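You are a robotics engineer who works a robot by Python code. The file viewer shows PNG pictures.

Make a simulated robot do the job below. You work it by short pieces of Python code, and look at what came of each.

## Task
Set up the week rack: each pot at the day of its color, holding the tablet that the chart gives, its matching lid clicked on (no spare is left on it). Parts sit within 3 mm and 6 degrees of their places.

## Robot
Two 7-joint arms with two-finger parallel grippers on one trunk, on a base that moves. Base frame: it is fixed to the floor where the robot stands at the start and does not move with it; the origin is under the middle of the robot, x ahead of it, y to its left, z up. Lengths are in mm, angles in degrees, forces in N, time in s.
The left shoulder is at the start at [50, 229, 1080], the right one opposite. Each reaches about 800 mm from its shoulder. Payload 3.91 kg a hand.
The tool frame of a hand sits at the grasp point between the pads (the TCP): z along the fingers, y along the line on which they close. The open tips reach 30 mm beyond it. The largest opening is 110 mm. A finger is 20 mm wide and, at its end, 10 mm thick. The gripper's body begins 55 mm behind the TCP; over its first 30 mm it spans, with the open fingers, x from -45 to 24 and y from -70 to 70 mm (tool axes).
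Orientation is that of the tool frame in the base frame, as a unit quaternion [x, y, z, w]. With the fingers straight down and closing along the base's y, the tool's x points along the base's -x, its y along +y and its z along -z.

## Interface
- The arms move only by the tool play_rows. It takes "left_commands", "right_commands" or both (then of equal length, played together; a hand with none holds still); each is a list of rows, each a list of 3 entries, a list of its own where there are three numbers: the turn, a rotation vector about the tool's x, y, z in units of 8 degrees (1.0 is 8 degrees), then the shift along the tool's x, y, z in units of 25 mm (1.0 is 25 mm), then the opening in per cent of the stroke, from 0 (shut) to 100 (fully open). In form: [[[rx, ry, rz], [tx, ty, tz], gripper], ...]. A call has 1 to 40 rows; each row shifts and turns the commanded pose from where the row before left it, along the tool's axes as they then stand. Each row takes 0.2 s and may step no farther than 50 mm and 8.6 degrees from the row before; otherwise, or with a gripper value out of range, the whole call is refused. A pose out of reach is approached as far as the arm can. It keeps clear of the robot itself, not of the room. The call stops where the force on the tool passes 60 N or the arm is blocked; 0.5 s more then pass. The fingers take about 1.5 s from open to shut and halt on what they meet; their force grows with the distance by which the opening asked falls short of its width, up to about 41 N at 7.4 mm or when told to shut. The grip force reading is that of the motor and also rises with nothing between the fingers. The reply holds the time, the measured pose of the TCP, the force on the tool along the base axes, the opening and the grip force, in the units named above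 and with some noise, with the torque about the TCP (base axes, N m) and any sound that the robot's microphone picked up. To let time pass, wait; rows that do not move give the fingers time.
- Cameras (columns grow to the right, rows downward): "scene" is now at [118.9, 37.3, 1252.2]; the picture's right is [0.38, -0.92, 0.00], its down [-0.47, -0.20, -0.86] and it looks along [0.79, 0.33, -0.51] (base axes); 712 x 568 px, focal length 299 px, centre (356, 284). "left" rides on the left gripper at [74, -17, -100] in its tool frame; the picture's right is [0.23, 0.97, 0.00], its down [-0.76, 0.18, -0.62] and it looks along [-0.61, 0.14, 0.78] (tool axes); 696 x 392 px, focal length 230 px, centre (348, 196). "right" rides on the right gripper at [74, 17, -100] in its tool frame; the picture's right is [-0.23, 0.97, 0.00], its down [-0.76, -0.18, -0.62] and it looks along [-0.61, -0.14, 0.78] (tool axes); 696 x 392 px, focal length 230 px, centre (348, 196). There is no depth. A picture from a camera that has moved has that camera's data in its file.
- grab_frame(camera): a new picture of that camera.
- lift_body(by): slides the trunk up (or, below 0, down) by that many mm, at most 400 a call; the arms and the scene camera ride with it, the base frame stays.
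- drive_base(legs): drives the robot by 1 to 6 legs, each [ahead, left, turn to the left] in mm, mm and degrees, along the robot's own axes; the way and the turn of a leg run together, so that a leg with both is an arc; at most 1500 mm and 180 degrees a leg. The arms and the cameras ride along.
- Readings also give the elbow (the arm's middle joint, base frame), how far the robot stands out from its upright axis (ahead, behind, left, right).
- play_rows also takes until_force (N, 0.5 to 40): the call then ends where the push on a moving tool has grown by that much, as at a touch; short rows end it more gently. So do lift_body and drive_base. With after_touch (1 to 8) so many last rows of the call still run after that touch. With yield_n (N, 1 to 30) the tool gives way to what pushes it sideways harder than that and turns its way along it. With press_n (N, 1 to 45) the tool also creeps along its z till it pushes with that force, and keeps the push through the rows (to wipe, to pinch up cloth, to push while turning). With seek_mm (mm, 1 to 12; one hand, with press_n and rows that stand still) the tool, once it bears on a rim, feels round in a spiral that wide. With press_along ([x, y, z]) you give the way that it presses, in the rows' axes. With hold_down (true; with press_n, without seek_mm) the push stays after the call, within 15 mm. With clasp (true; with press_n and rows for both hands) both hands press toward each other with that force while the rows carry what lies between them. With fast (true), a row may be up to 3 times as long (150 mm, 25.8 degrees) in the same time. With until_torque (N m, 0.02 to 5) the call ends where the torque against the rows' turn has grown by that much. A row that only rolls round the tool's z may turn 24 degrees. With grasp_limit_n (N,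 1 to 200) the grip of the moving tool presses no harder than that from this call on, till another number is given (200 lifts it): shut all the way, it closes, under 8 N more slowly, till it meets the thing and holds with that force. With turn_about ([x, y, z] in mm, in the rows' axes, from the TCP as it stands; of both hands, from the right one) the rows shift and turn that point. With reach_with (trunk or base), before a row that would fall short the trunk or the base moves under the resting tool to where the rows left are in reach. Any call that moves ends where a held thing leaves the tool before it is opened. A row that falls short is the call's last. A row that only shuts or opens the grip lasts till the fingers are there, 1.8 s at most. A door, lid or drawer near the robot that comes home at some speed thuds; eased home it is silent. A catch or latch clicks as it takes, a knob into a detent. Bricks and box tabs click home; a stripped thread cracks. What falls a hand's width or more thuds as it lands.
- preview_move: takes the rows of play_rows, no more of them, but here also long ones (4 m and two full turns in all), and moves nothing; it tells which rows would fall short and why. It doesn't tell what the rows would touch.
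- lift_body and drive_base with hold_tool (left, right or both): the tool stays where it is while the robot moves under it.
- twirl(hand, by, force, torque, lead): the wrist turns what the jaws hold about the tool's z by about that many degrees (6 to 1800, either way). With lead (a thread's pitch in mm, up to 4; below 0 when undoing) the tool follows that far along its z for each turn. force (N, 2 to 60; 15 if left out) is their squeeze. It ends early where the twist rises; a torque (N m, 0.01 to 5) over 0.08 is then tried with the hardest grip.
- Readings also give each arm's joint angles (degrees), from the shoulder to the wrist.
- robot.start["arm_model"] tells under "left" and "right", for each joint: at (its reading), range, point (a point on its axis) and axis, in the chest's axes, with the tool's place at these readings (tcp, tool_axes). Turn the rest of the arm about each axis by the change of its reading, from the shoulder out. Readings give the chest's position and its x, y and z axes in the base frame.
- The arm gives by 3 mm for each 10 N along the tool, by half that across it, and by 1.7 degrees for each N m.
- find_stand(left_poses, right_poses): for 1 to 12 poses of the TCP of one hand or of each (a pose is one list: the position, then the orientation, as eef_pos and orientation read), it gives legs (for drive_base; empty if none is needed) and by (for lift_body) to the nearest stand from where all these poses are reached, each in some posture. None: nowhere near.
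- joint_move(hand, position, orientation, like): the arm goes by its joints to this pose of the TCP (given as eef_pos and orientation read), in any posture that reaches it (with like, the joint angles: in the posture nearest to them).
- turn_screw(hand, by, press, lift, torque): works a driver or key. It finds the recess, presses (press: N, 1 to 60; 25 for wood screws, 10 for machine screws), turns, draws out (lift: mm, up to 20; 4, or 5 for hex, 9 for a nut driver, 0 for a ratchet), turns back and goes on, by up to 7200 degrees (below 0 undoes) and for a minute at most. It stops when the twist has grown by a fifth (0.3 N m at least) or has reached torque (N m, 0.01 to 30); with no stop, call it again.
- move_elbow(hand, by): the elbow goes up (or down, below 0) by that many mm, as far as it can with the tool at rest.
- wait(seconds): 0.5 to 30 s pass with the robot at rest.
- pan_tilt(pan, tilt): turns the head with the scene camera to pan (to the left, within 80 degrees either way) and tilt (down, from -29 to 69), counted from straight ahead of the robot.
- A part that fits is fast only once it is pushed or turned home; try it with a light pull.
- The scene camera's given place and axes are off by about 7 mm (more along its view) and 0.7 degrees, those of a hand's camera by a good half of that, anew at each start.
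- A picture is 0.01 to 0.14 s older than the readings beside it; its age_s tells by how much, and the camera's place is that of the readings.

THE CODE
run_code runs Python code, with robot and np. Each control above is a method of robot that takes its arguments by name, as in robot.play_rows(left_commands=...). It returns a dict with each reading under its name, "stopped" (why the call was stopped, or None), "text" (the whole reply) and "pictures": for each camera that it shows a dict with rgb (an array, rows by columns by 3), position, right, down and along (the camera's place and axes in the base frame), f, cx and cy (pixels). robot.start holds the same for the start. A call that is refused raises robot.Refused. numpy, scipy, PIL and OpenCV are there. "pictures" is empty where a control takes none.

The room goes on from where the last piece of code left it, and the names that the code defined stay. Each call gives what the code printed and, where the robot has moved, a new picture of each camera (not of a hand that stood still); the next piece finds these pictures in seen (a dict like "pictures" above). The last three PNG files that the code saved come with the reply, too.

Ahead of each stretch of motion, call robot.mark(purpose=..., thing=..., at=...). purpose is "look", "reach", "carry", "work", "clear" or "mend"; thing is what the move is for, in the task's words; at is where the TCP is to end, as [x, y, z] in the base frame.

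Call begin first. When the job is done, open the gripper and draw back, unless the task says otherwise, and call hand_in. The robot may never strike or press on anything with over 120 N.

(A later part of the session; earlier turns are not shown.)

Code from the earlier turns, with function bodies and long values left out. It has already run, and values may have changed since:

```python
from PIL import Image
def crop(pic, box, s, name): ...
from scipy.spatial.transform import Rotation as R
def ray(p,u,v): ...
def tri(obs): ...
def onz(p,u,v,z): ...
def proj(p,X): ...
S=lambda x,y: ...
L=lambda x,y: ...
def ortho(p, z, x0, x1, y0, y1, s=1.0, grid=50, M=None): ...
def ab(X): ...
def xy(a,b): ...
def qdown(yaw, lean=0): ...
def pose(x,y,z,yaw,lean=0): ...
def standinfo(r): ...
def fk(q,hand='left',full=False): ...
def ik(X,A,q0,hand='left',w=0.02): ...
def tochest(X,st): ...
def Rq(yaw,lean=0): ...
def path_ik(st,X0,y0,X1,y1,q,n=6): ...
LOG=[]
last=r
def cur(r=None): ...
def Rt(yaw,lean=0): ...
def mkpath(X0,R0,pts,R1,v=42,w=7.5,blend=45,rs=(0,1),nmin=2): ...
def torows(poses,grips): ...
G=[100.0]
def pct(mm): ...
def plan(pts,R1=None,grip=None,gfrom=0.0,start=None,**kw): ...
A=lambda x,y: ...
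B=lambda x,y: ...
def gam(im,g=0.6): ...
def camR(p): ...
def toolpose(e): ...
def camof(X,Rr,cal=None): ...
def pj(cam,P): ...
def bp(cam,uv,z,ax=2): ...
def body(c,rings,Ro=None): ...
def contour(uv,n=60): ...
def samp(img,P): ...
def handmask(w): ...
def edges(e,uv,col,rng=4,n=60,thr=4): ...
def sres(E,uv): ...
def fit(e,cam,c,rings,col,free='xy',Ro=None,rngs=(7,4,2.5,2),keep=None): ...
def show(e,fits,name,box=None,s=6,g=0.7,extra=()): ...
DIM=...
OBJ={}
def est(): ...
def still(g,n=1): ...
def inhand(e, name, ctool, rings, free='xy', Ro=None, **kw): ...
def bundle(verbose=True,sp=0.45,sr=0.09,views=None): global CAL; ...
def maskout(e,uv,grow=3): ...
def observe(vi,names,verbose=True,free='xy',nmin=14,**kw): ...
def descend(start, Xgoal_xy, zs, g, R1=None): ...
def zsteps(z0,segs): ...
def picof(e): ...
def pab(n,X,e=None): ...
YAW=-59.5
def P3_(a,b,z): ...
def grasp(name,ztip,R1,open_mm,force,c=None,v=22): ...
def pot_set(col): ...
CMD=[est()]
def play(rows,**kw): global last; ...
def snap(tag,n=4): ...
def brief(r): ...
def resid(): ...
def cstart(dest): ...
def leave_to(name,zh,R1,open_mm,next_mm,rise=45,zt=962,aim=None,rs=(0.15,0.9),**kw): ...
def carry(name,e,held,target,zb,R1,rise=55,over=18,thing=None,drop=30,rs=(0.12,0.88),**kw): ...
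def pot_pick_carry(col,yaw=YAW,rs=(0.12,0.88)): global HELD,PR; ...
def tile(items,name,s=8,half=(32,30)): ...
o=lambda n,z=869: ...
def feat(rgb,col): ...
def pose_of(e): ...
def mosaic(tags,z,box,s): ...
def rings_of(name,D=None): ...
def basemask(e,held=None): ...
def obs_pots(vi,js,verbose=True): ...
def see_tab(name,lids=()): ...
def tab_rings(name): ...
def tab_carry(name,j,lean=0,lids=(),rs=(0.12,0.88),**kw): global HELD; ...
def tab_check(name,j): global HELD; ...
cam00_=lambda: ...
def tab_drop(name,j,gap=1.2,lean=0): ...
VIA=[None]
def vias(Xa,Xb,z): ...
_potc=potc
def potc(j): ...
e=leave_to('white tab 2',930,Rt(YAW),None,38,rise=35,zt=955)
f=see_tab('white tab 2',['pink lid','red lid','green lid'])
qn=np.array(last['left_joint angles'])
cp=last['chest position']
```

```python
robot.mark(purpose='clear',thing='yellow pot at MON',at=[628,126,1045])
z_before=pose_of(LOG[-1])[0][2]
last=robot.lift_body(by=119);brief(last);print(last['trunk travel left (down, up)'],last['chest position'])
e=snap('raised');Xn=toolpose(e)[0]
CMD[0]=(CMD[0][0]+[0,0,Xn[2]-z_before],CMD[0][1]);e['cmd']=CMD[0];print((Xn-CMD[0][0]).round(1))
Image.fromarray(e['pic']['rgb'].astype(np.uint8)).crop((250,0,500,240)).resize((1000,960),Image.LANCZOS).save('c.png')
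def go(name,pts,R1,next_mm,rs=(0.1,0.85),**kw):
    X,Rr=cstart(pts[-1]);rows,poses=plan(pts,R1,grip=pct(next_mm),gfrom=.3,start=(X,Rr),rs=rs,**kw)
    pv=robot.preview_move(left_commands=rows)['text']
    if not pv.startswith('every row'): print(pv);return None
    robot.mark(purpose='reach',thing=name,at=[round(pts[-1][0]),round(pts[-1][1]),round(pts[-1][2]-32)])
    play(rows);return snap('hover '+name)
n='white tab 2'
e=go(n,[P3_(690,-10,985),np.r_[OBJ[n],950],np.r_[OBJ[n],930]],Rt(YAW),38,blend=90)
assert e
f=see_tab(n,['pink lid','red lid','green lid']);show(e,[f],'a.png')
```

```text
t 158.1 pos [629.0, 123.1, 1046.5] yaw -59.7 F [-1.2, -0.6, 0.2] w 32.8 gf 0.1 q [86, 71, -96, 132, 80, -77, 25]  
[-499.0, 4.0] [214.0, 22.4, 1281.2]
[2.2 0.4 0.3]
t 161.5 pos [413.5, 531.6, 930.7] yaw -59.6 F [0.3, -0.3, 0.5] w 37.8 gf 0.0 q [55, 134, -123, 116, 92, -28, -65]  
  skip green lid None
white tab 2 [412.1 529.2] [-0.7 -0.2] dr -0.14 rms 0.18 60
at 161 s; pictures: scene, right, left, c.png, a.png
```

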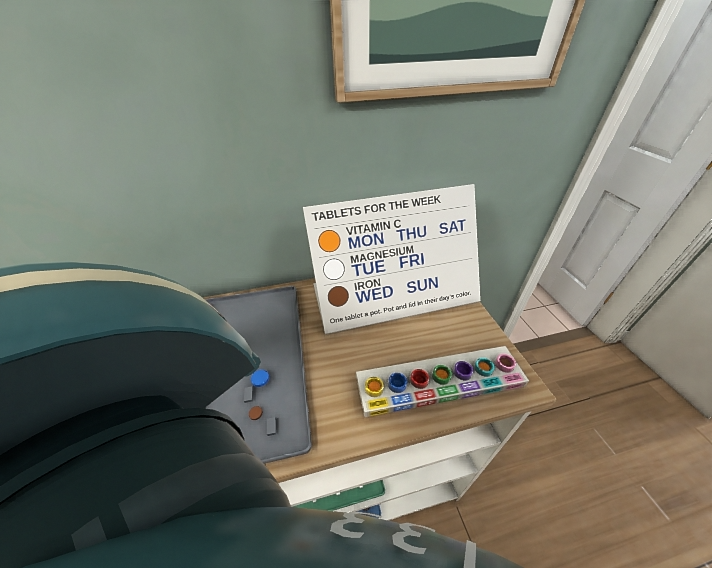

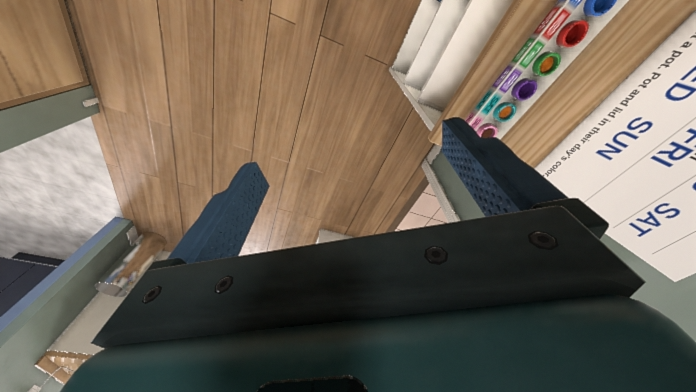

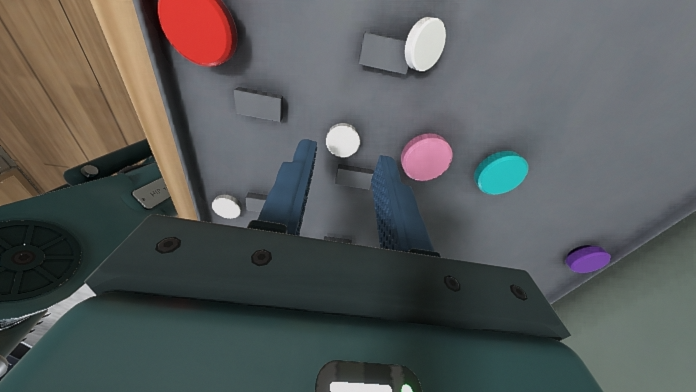

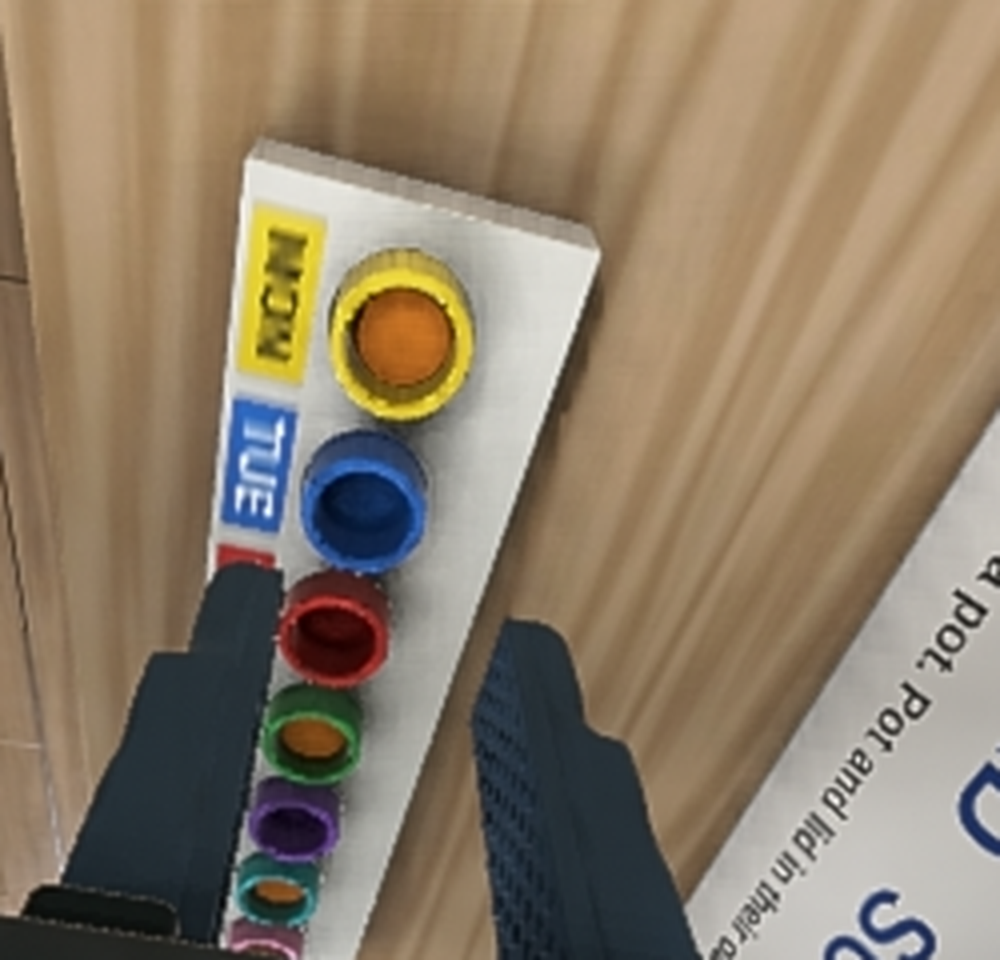

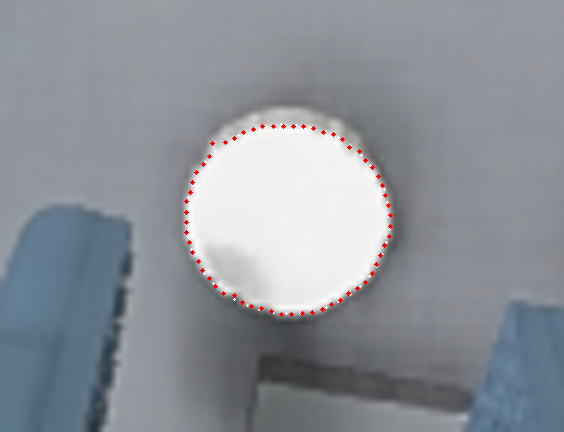

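```python
obs_pots([i for i,e in enumerate(LOG) if e['tag']=='raised'][0],[0,1,2]);bundle(False)
def vias(Xa,Xb,z):
    if VIA[0] is not None: return [P3_(*VIA[0],z)]
    (a0,b0),(a1,b1)=ab(Xa),ab(Xb)
    if (b0+110)*(b1+110)<0:
        a=a0+(a1-a0)*(-110-b0)/(b1-b0)
        if a>695: return [P3_(690,-100,z)]
    if b0*b1<0 and a0+(a1-a0)*(0-b0)/(b1-b0)<650: return [P3_(665,0,z)]
    return []
e=grasp('white tab 2',DIM['z0']+3.2,Rt(YAW),36,12,v=16)
crop(dict(rgb=gam(e['pic']['rgb'],.9)),(290,110,410,220),6,'a.png')
e=tab_carry('white tab 2',4,lids=['pink lid','teal lid'])
```

```text
raised yellow rim [-0.1 -0.5] 0.14 32
  raised yellow mouth [-0.3 -0.2] 0.16 60
  raised blue rim [ 0.7 -1.8] 0.18 30
  raised blue mouth [ 0.5 -1.3] 0.2 60
  raised red rim [-0.5 -1.3] 0.12 24
  raised red mouth [-0.8 -0.7] 0.23 53
t 164.0 pos [413.4, 529.2, 898.1] yaw -59.5 F [0.7, 0.1, 0.7] w 23.6 gf 9.4 q [57, 128, -129, 113, 85, -23, -57]  
   left_mean force [-0.24, -0.05, -0.16]
  goal [412.1 529.2 898.6] got [412.9 528.9 898.5]
held [ 0.56 -0.2  32.94] [ 0.63 -0.45 32.94] 0.2 34
t 168.4 pos [724.2, -40.7, 947.4] yaw -59.6 F [-0.3, -0.3, -0.2] w 23.6 gf 9.7 q [69, 29, -84, 84, 72, -83, 18]  
held now (array([ 0.76, -0.69, 32.94]), 0.38, 25)
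  carry white tab 2 green rim [0.7 0.1] 0.27 31
  carry white tab 2 purple mouth [0.6 0.9] 0.21 30
  carry white tab 2 teal rim [-0.3  0.5] 0.12 19
  carry white tab 2 teal mouth [-0.7  0.9] 0.23 32
tablet bottom [723.03 -41.43 914.83] mouth [723.97 -40.44] rim [724.07 -40.57]
at 168 s; pictures: scene, left, a.png, b.png
```

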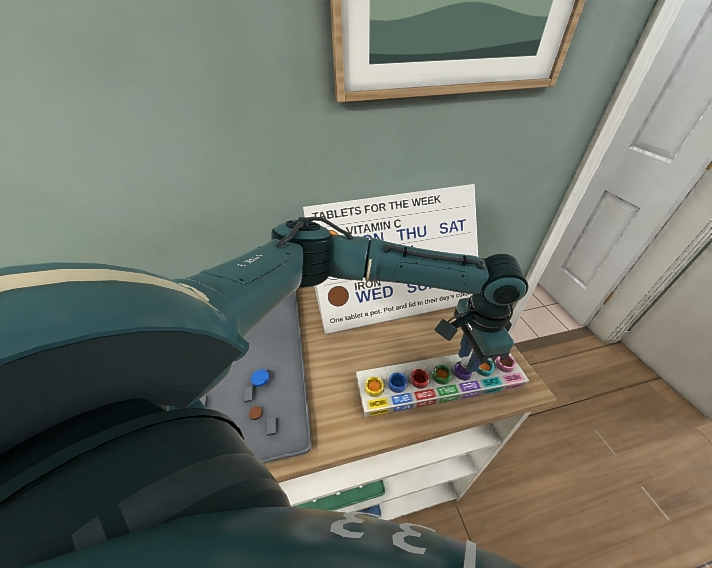

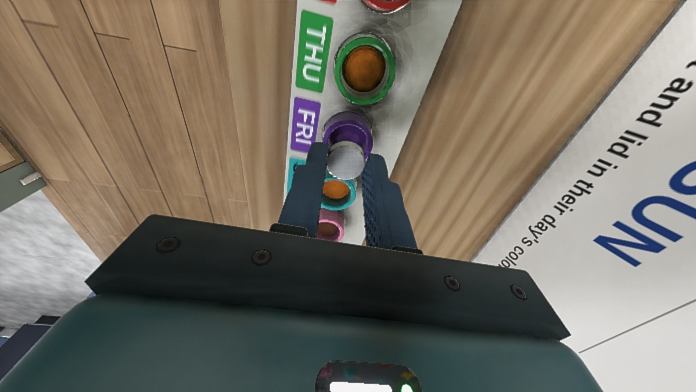

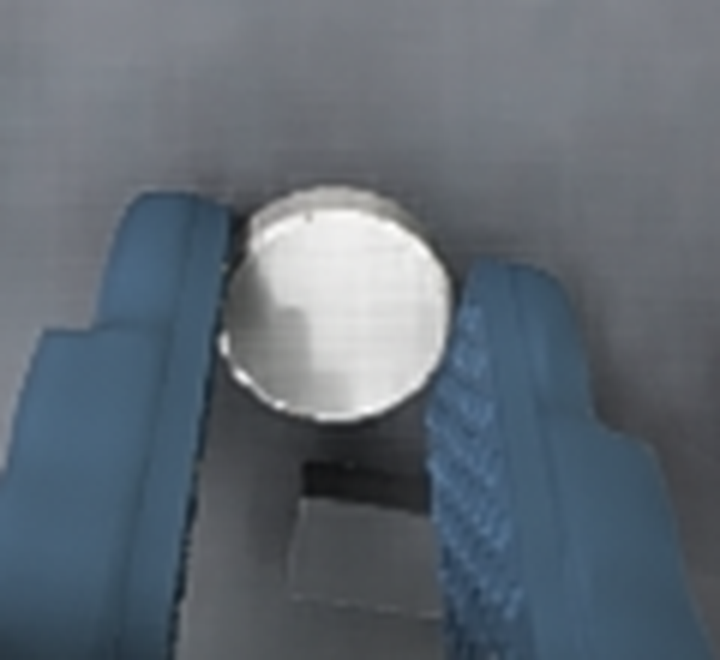

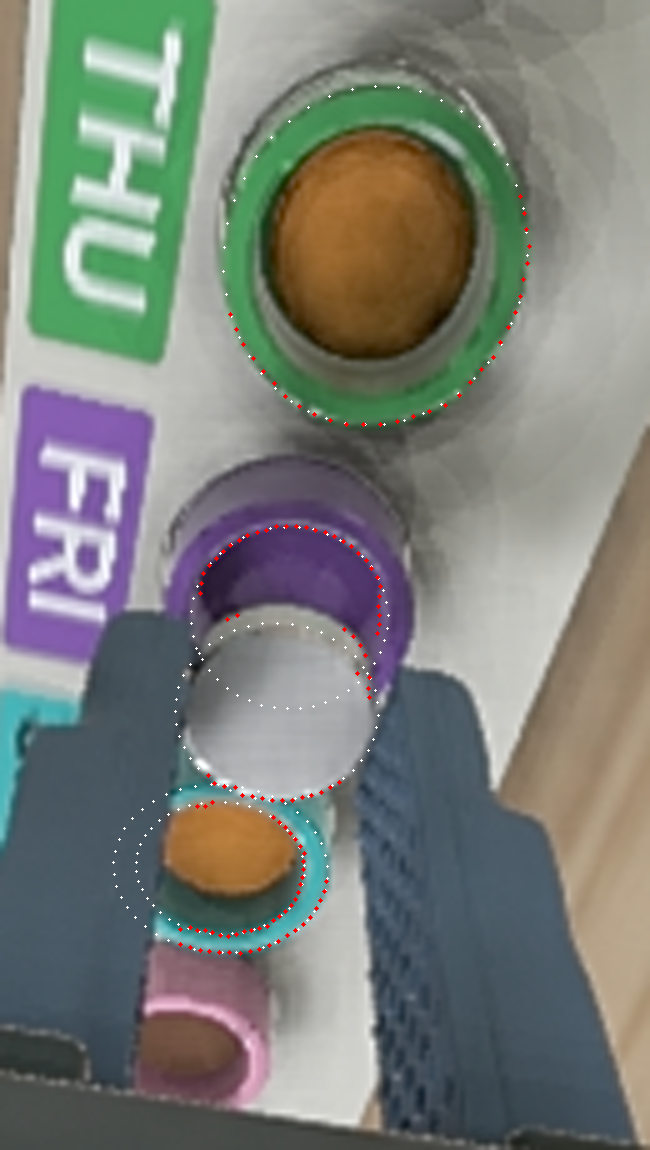

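```python
assert tab_drop('white tab 2',4,gap=3.3)
print(last['left_elbow'])
e=leave_to('brown tab 1',930,Rt(-85),None,38,rise=28,zt=950)
assert e
f=see_tab('brown tab 1',['blue lid','green lid']);
def fingers_uv(e,c,R1,w,z):
    cam=camof(*pose_of(e));out=[]
    for s in (-1,1):
        P=[[x,s*(w/2+y),0] for x in np.linspace(-10,10,8) for y in (0,10)]+[[x,s*(w/2+y),0] for x in (-10,10) for y in np.linspace(0,10,5)]
        out.append(pj(cam,R1.apply(P)+np.r_[c,z]))
    return out
show(e,[f],'a.png',(250,60,450,220),6,extra=fingers_uv(e,OBJ['brown tab 1'],Rt(-85),35,870))
```

```text
t 169.7 pos [725.9, -40.4, 926.2] yaw -59.5 F [0.5, 0.6, 0.1] w 23.6 gf 9.7 q [68, 29, -86, 82, 71, -80, 17]  
err [0.78 0.17] tip gap 2.6
t 170.5 pos [725.9, -40.4, 926.1] yaw -59.5 F [-0.3, 0.5, 0.3] w 33.1 gf 0.0 q [68, 29, -86, 82, 71, -80, 17]  
   left_mean force [-0.01, -0.02, 0.18]
[638.3, 239.3, 1172.7]
t 174.0 pos [510.7, 326.8, 928.9] yaw -85.0 F [-0.4, -0.2, 0.2] w 38.4 gf 0.1 q [52, 108, -104, 139, 54, -49, -20]  
  skip green lid None
brown tab 1 [509.6 324. ] [-1.1 -1. ] dr -0.06 rms 0.21 60
at 174 s; pictures: scene, left, c.png, a.png
```

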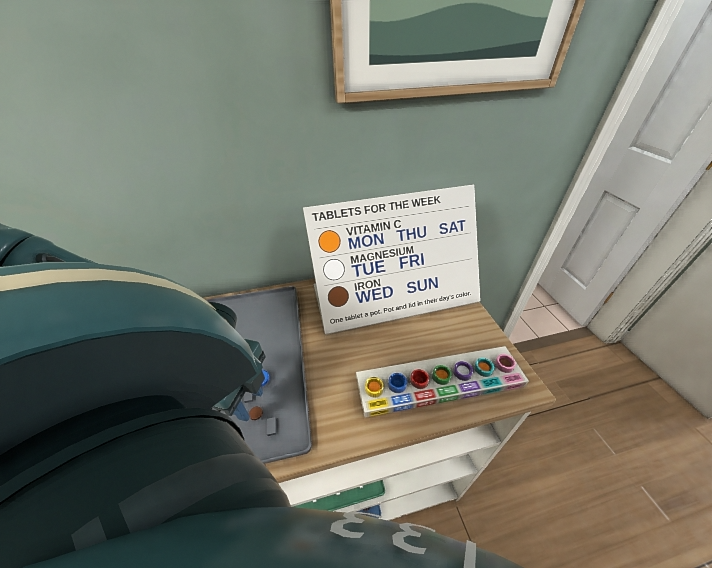

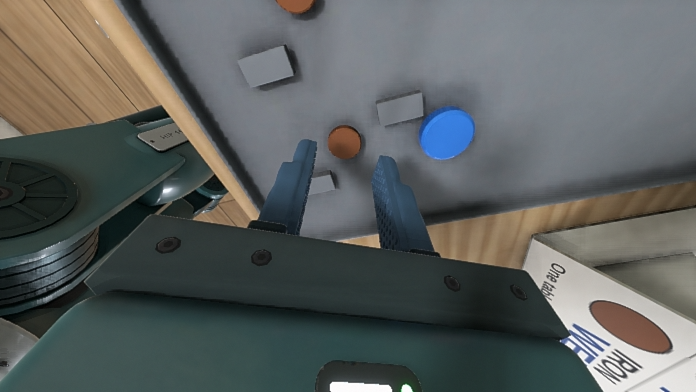

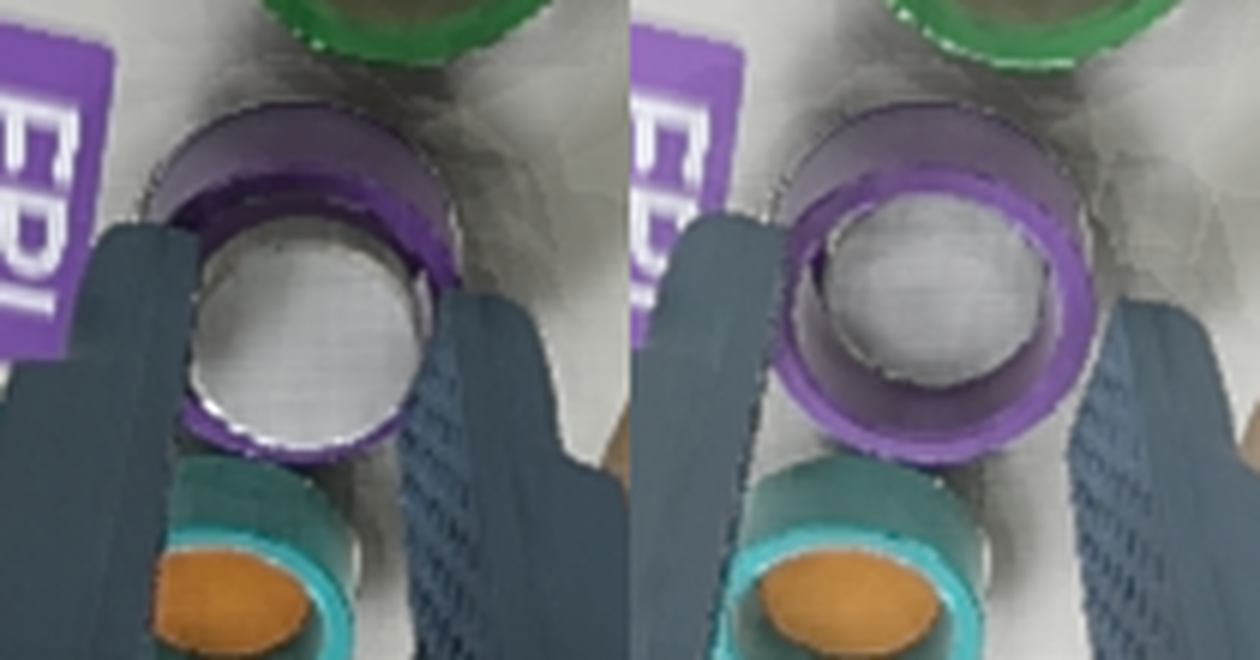

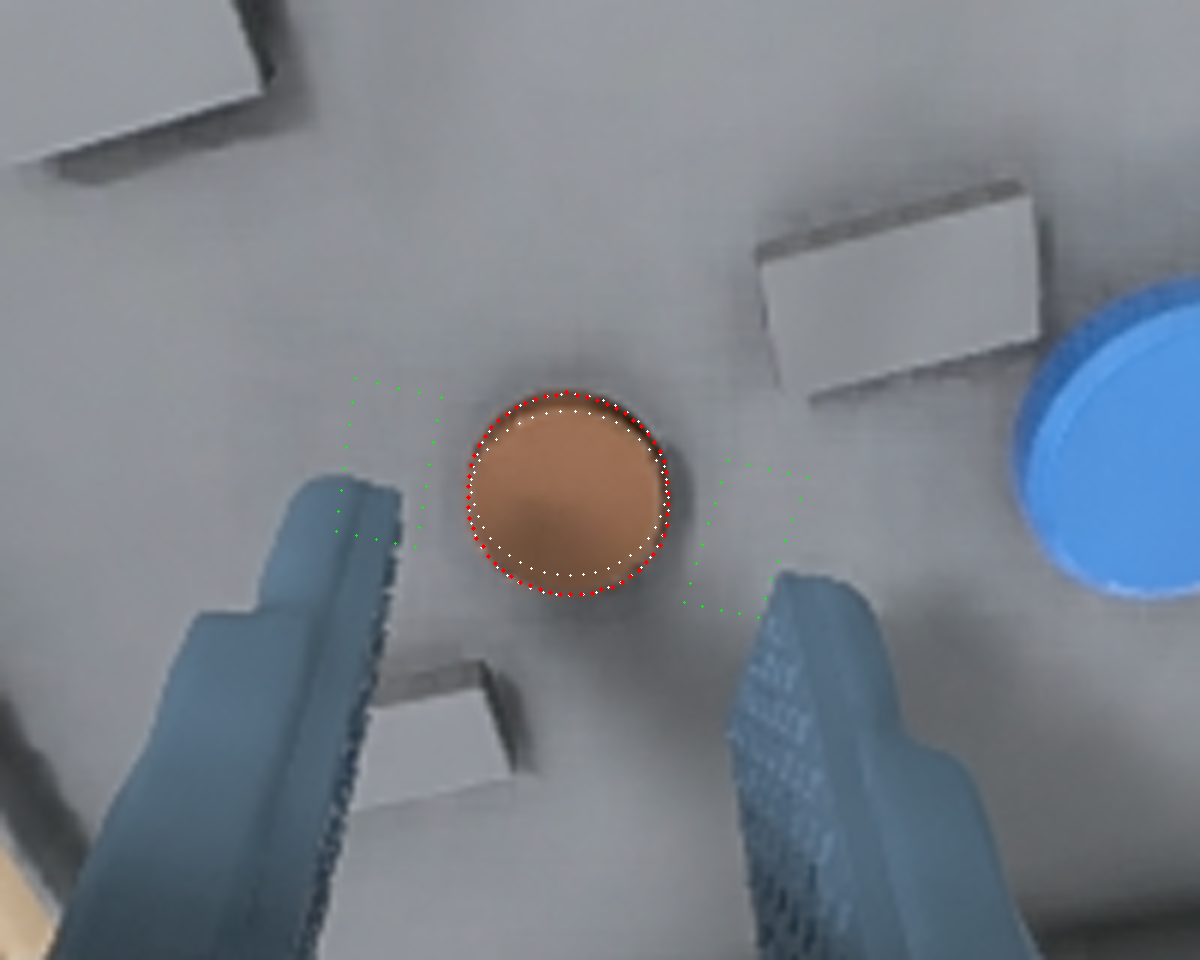

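```python
e=grasp('brown tab 1',DIM['z0']+3.2,Rt(-85),35,12,v=16)
crop(dict(rgb=gam(e['pic']['rgb'],.7)),(290,110,410,220),6,'a.png')
VIA[0]=(615,-90)
e=tab_carry('brown tab 1',2,lids=['blue lid'])
VIA[0]=None
```

```text
t 175.9 pos [508.6, 324.1, 898.6] yaw -84.9 F [0.0, -0.4, -0.1] w 23.9 gf 9.5 q [50, 102, -107, 135, 48, -47, -14]  
   left_mean force [0.04, 0.15, 0.0]
  goal [509.6 324.  898.6] got [508.7 323.1 898.7]
held [ 0.38  0.39 33.74] [ 0.44 -0.23 33.74] 0.27 35
t 178.7 pos [675.7, 40.3, 947.9] yaw -59.6 F [1.4, -0.5, 0.2] w 23.7 gf 9.6 q [68, 46, -88, 106, 71, -81, 24]  
held now (array([ 0.68, -0.26, 33.74]), 0.45, 27)
  carry brown tab 1 blue rim [ 0.4 -0.9] 0.18 31
  carry brown tab 1 blue mouth [ 0.3 -0.7] 0.23 60
  carry brown tab 1 red mouth [-0.7  0.2] 0.21 29
  carry brown tab 1 green rim [ 0.4 -1.2] 0.05 19
tablet bottom [675.17  40.25 914.15] mouth [675.32  40.66] rim [675.44  40.53]
at 179 s; pictures: scene, left, a.png, b.png
```

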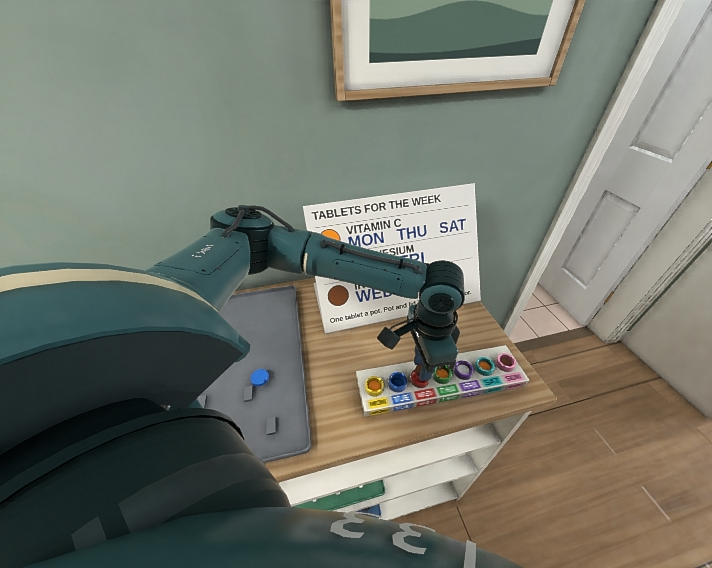

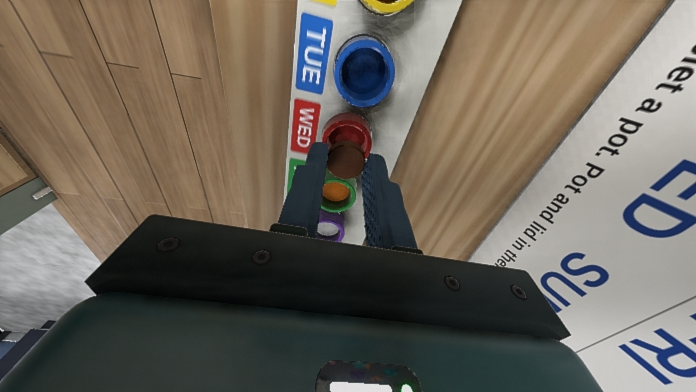

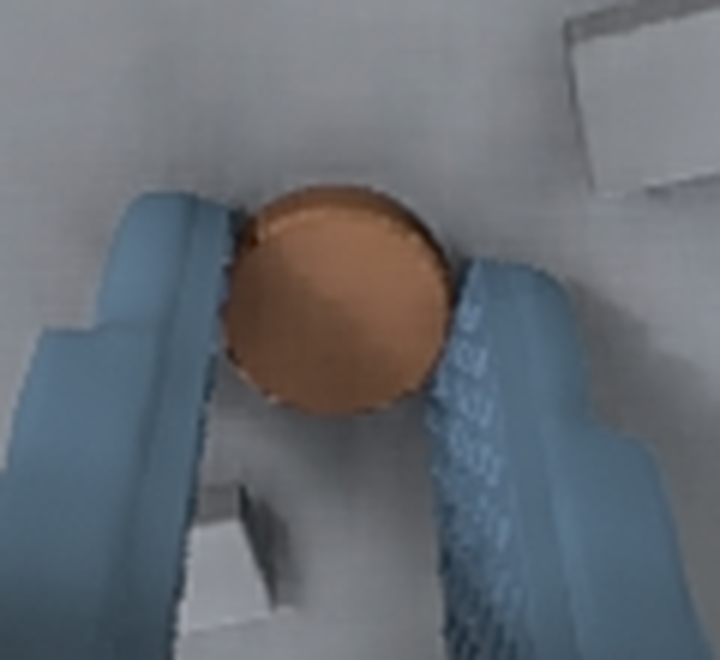

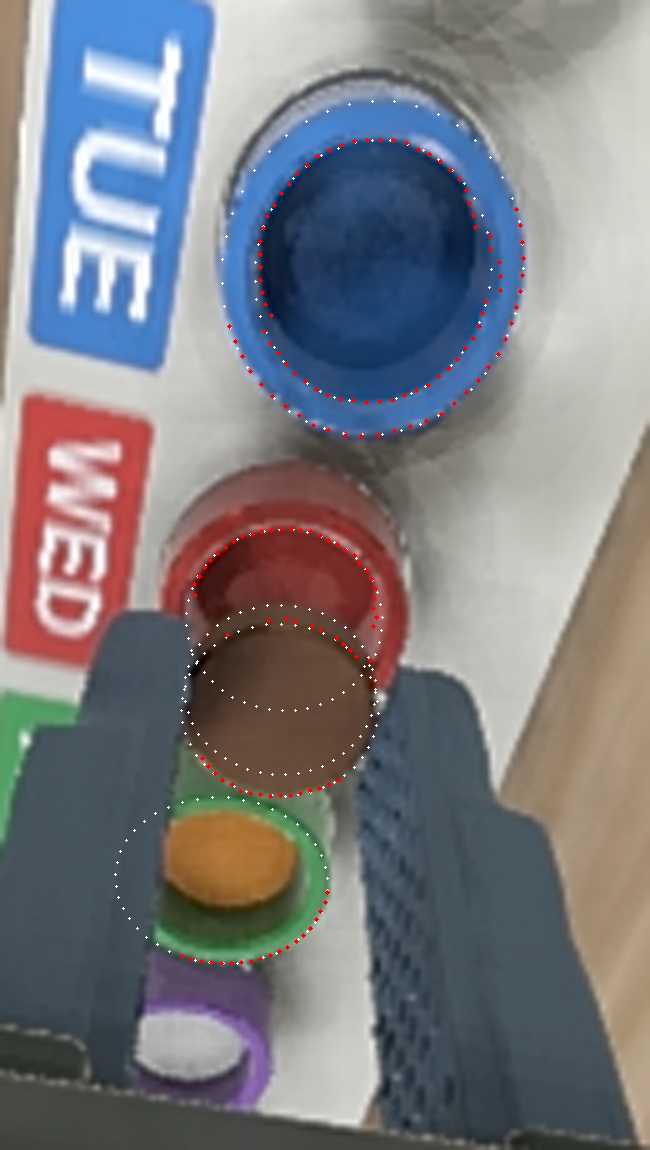

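```python
assert tab_drop('brown tab 1',2,gap=3.3)
n='white tab 1';X=cstart(np.r_[OBJ[n],925])[0]
e=go(n,[np.r_[X[:2],955],P3_(635,-20,945),np.r_[OBJ[n]+xy(8,8),935],np.r_[OBJ[n],924]],Rt(30.5),37,rs=(0.12,0.85),blend=70)
assert e
f=see_tab(n,['red lid']);
show(e,[f],'a.png',(250,60,450,220),6,extra=fingers_uv(e,OBJ[n],Rt(30.5),35,870))
```

```text
t 179.8 pos [675.0, 41.1, 926.1] yaw -59.7 F [-0.3, 0.8, -0.9] w 23.7 gf 10.0 q [66, 45, -88, 104, 69, -79, 23]  
err [-0.33  0.64] tip gap 3.1
t 180.6 pos [675.1, 41.1, 926.1] yaw -59.7 F [0.2, -0.3, 0.2] w 33.0 gf 0.0 q [66, 45, -88, 104, 69, -79, 23]  
   left_mean force [-0.25, -0.04, -0.12]
t 184.8 pos [380.1, 408.0, 925.5] yaw 30.4 F [-0.2, -0.8, 0.5] w 36.9 gf 0.0 q [53, 131, -132, 138, 36, -29, 83]  
white tab 1 [378.9 406.2] [-0.6 -0.8] dr -0.27 rms 0.24 60
at 185 s; pictures: scene, left, c.png, a.png
```

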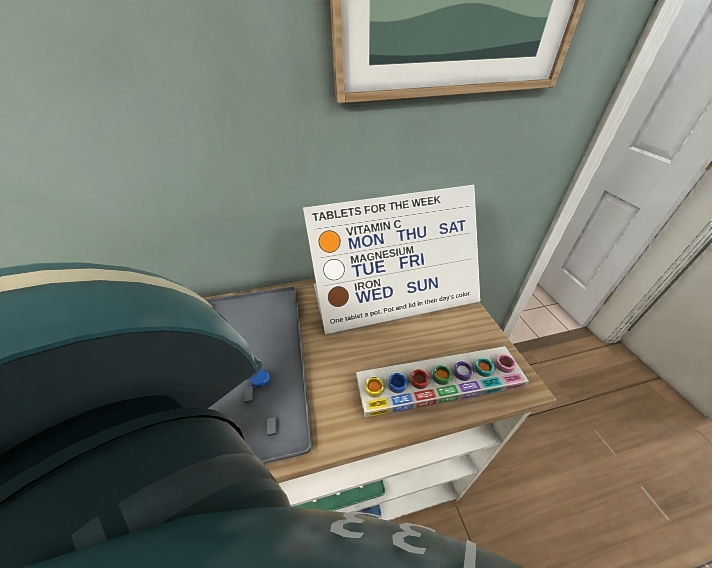

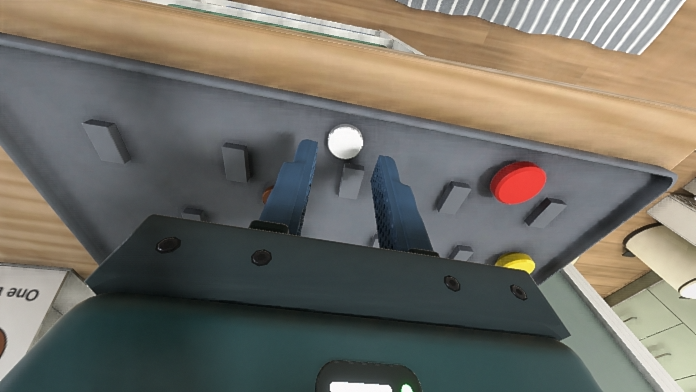

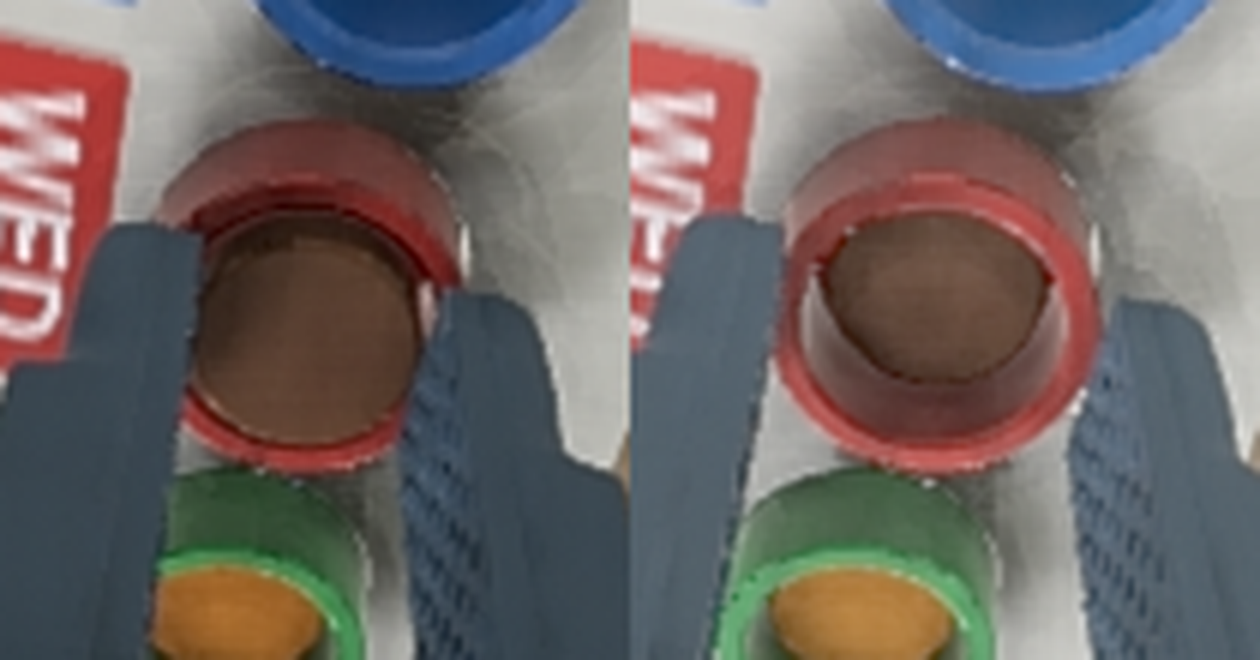

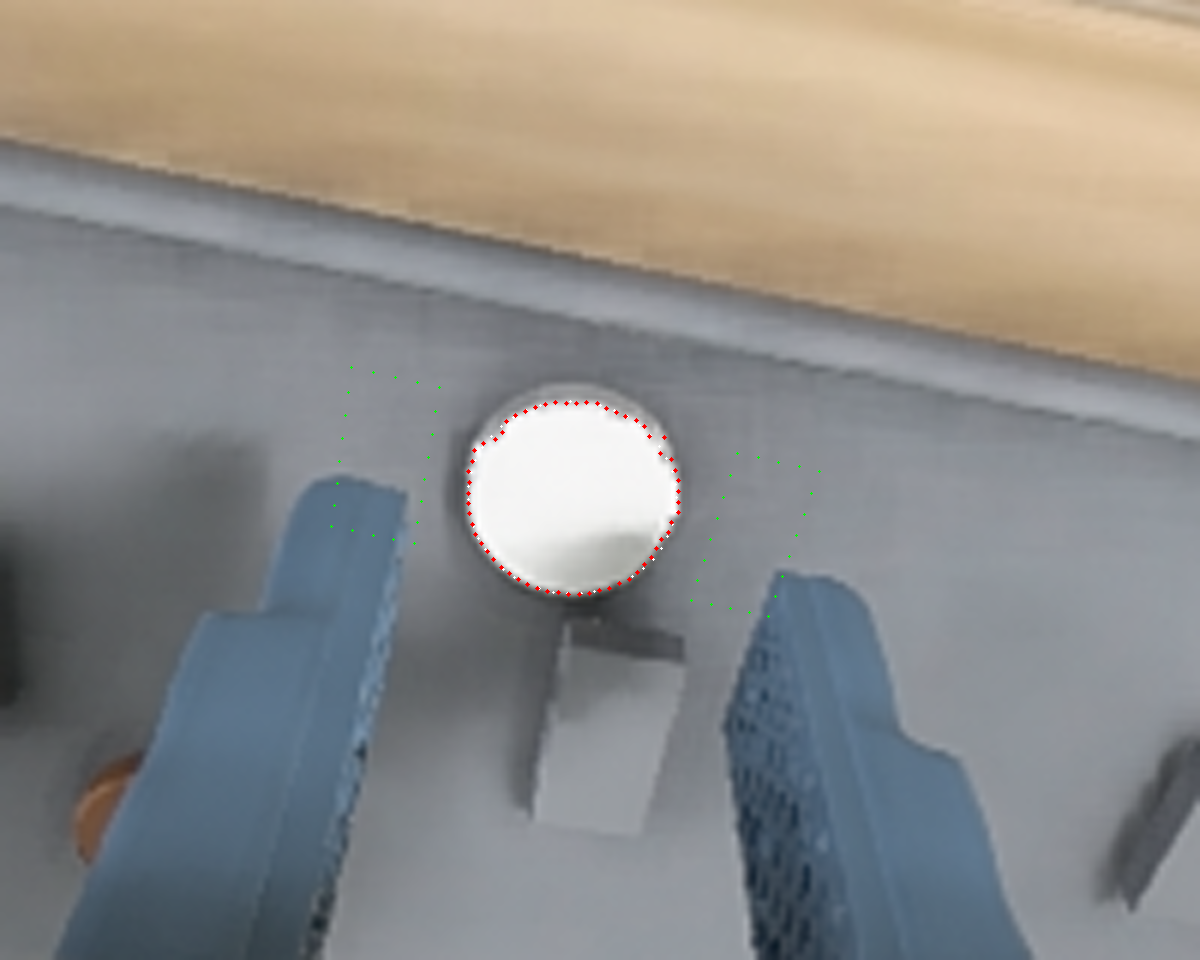

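```python
def carry(name,e,held,target,zb,R1,rise=55,over=18,thing=None,drop=30,rs=(0.12,0.88),pre=None,**kw):
    hov=np.r_[target,zb]-R1.apply(held);X,Rr=cstart(hov);zt=max(X[2]+rise,hov[2]+over)
    pts=([np.r_[X[:2],zt]]+vias(X,hov,zt) if pre is None else pre(X))+[np.r_[hov[:2],zt],hov];G[0]=0
    rows,poses=plan(pts,R1,start=(X,Rr),rs=rs,**kw)
    pv=robot.preview_move(left_commands=rows)['text']
    if not pv.startswith('every row'): print(pv);return None
    robot.mark(purpose='carry',thing=thing or name,at=(hov-[0,0,drop]).round().tolist())
    play(rows);return snap('carry '+name)
e=grasp('white tab 1',DIM['z0']+3.0,Rt(30.5),35,12,v=14)
crop(dict(rgb=gam(e['pic']['rgb'],.9)),(290,110,410,220),6,'a.png')
e=tab_carry('white tab 1',1,lids=['red lid'],pre=lambda X:[np.r_[X[:2],932],P3_(635,-20,948)],blend=60)
```

```text
t 187.3 pos [379.6, 405.2, 897.7] yaw 30.7 F [-0.1, -0.9, -0.1] w 23.9 gf 7.6 q [60, 127, -139, 135, 32, -31, 86]  
   left_mean force [-0.15, -0.08, -0.06]
  goal [378.9 406.2 898.6] got [378.9 405.7 897.8]
held [-0.09  0.61 32.13] [ 0.13 -0.1  32.13] 0.39 36
t 191.4 pos [651.5, 79.8, 945.4] yaw -59.5 F [-0.5, -0.4, -0.4] w 23.9 gf 8.3 q [61, 54, -84, 114, 67, -82, 24]  
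held now (array([ 0.21, -0.26, 32.13]), 0.32, 23)
  carry white tab 1 yellow rim [-0.6  0.1] 0.15 31
  carry white tab 1 yellow mouth [-0.8  0.2] 0.2 60
  carry white tab 1 blue mouth [-0.1 -0.8] 0.11 27
  carry white tab 1 red rim [-0.7 -0.7] 0.08 19
  carry white tab 1 red mouth [-1.2 -0.2] 0.45 37
tablet bottom [651.97  80.78 913.38] mouth [652.54  80.24] rim [652.63  80.11]
at 191 s; pictures: scene, left, a.png, b.png
```

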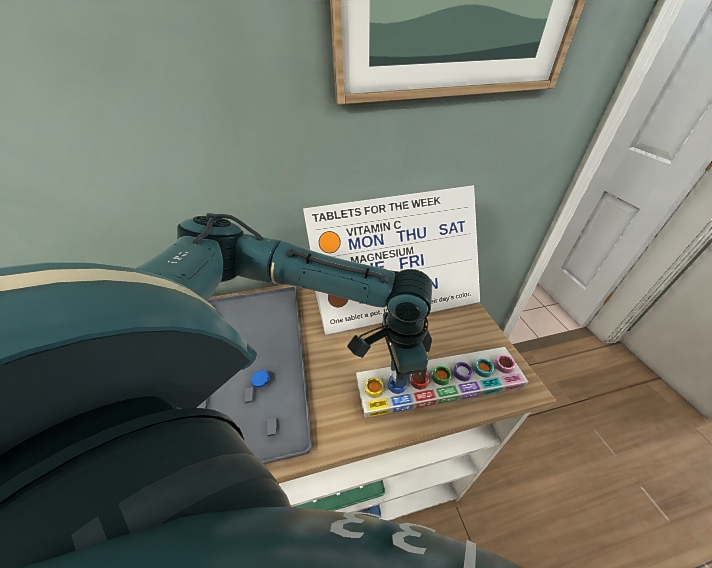

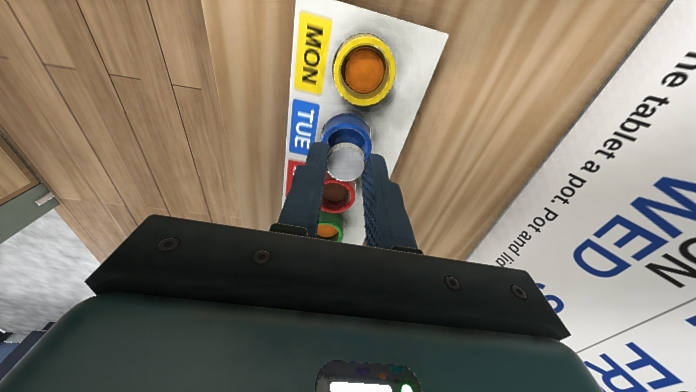

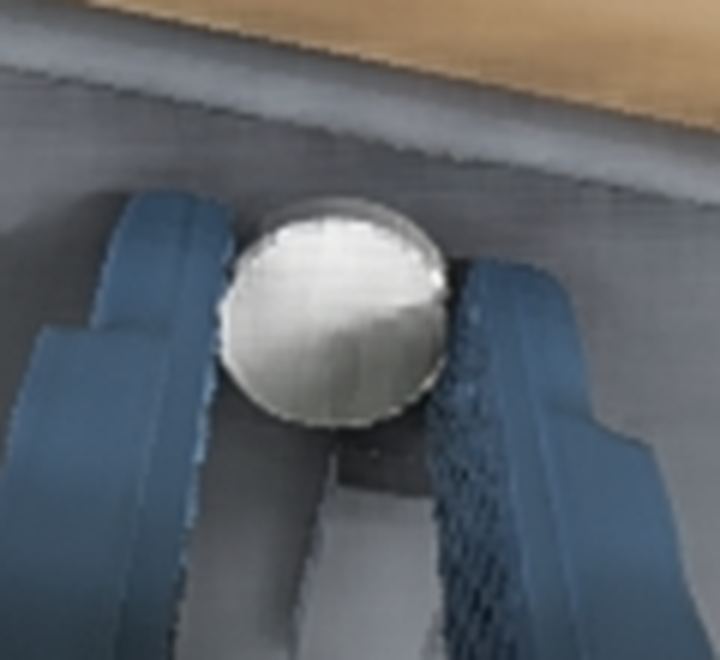

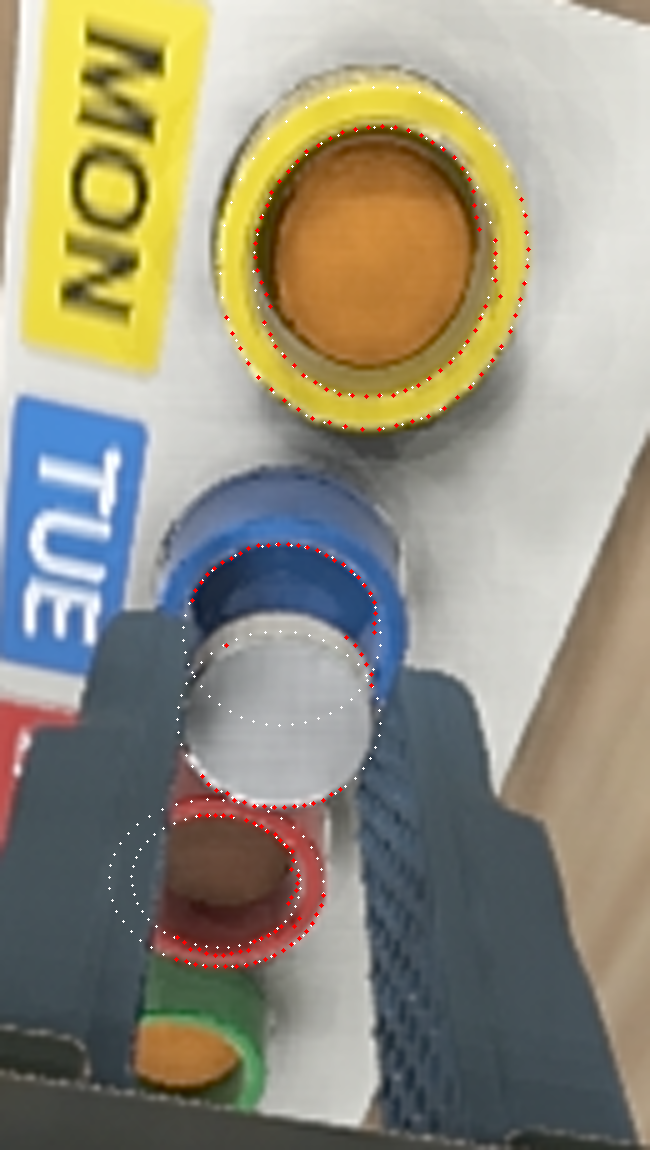

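```python
assert tab_drop('white tab 1',1,gap=3.3)
e=leave_to('blue lid',936,Rt(YAW),None,50,rise=28,zt=952)
assert e
fs=observe(-1,['blue lid','green lid'],rngs=(5,3,2));bundle()
show(e,fs,'a.png',(250,60,450,220),6,extra=fingers_uv(e,OBJ['blue lid'],Rt(YAW),47,872))
```

```text
t 192.5 pos [654.2, 79.3, 927.3] yaw -59.5 F [0.0, -0.7, -0.7] w 23.9 gf 8.6 q [59, 53, -84, 112, 65, -80, 23]  
err [ 0.29 -0.27] tip gap 3.1
t 193.3 pos [654.2, 79.3, 927.2] yaw -59.5 F [-0.5, 0.6, 0.1] w 32.8 gf 0.1 q [59, 53, -84, 112, 65, -80, 23]  
   left_mean force [-0.04, 0.09, 0.13]
t 195.7 pos [572.2, 354.6, 937.7] yaw -59.5 F [1.4, -0.4, 0.6] w 49.9 gf 0.0 q [51, 106, -94, 128, 70, -52, -9]  
-1 blue lid [573.2 354.9] [-0.7  0.1] dr 0.00 rms 0.20 60
  skip green lid None
CAL [-1.63  2.06  2.46  0.06  0.19  0.12] sd [0.22 0.2  0.47 0.04 0.05 0.03] it 4
{'z0': 865.5, 'potH': 22.14, 'potR': 17.8, 'lidz0': 4.15, 'lidH': 12.33, 'lidR': 17.78, 'tabH': 5.2, 'brownR': 12.3, 'whiteR': 12.6, 'orangeR': 12.45, 'rackz': 880.09, 'holeR': 18.85, 'seat': 871.89, 'mouthR': 13.98}
pose d [[-0.2, 0.2, 0.23, 0.0, 0.0, 0.03], [0.51, -0.04, 0.24, -0.0, -0.02, -0.0]]
at 196 s; pictures: scene, left, c.png, a.png
```

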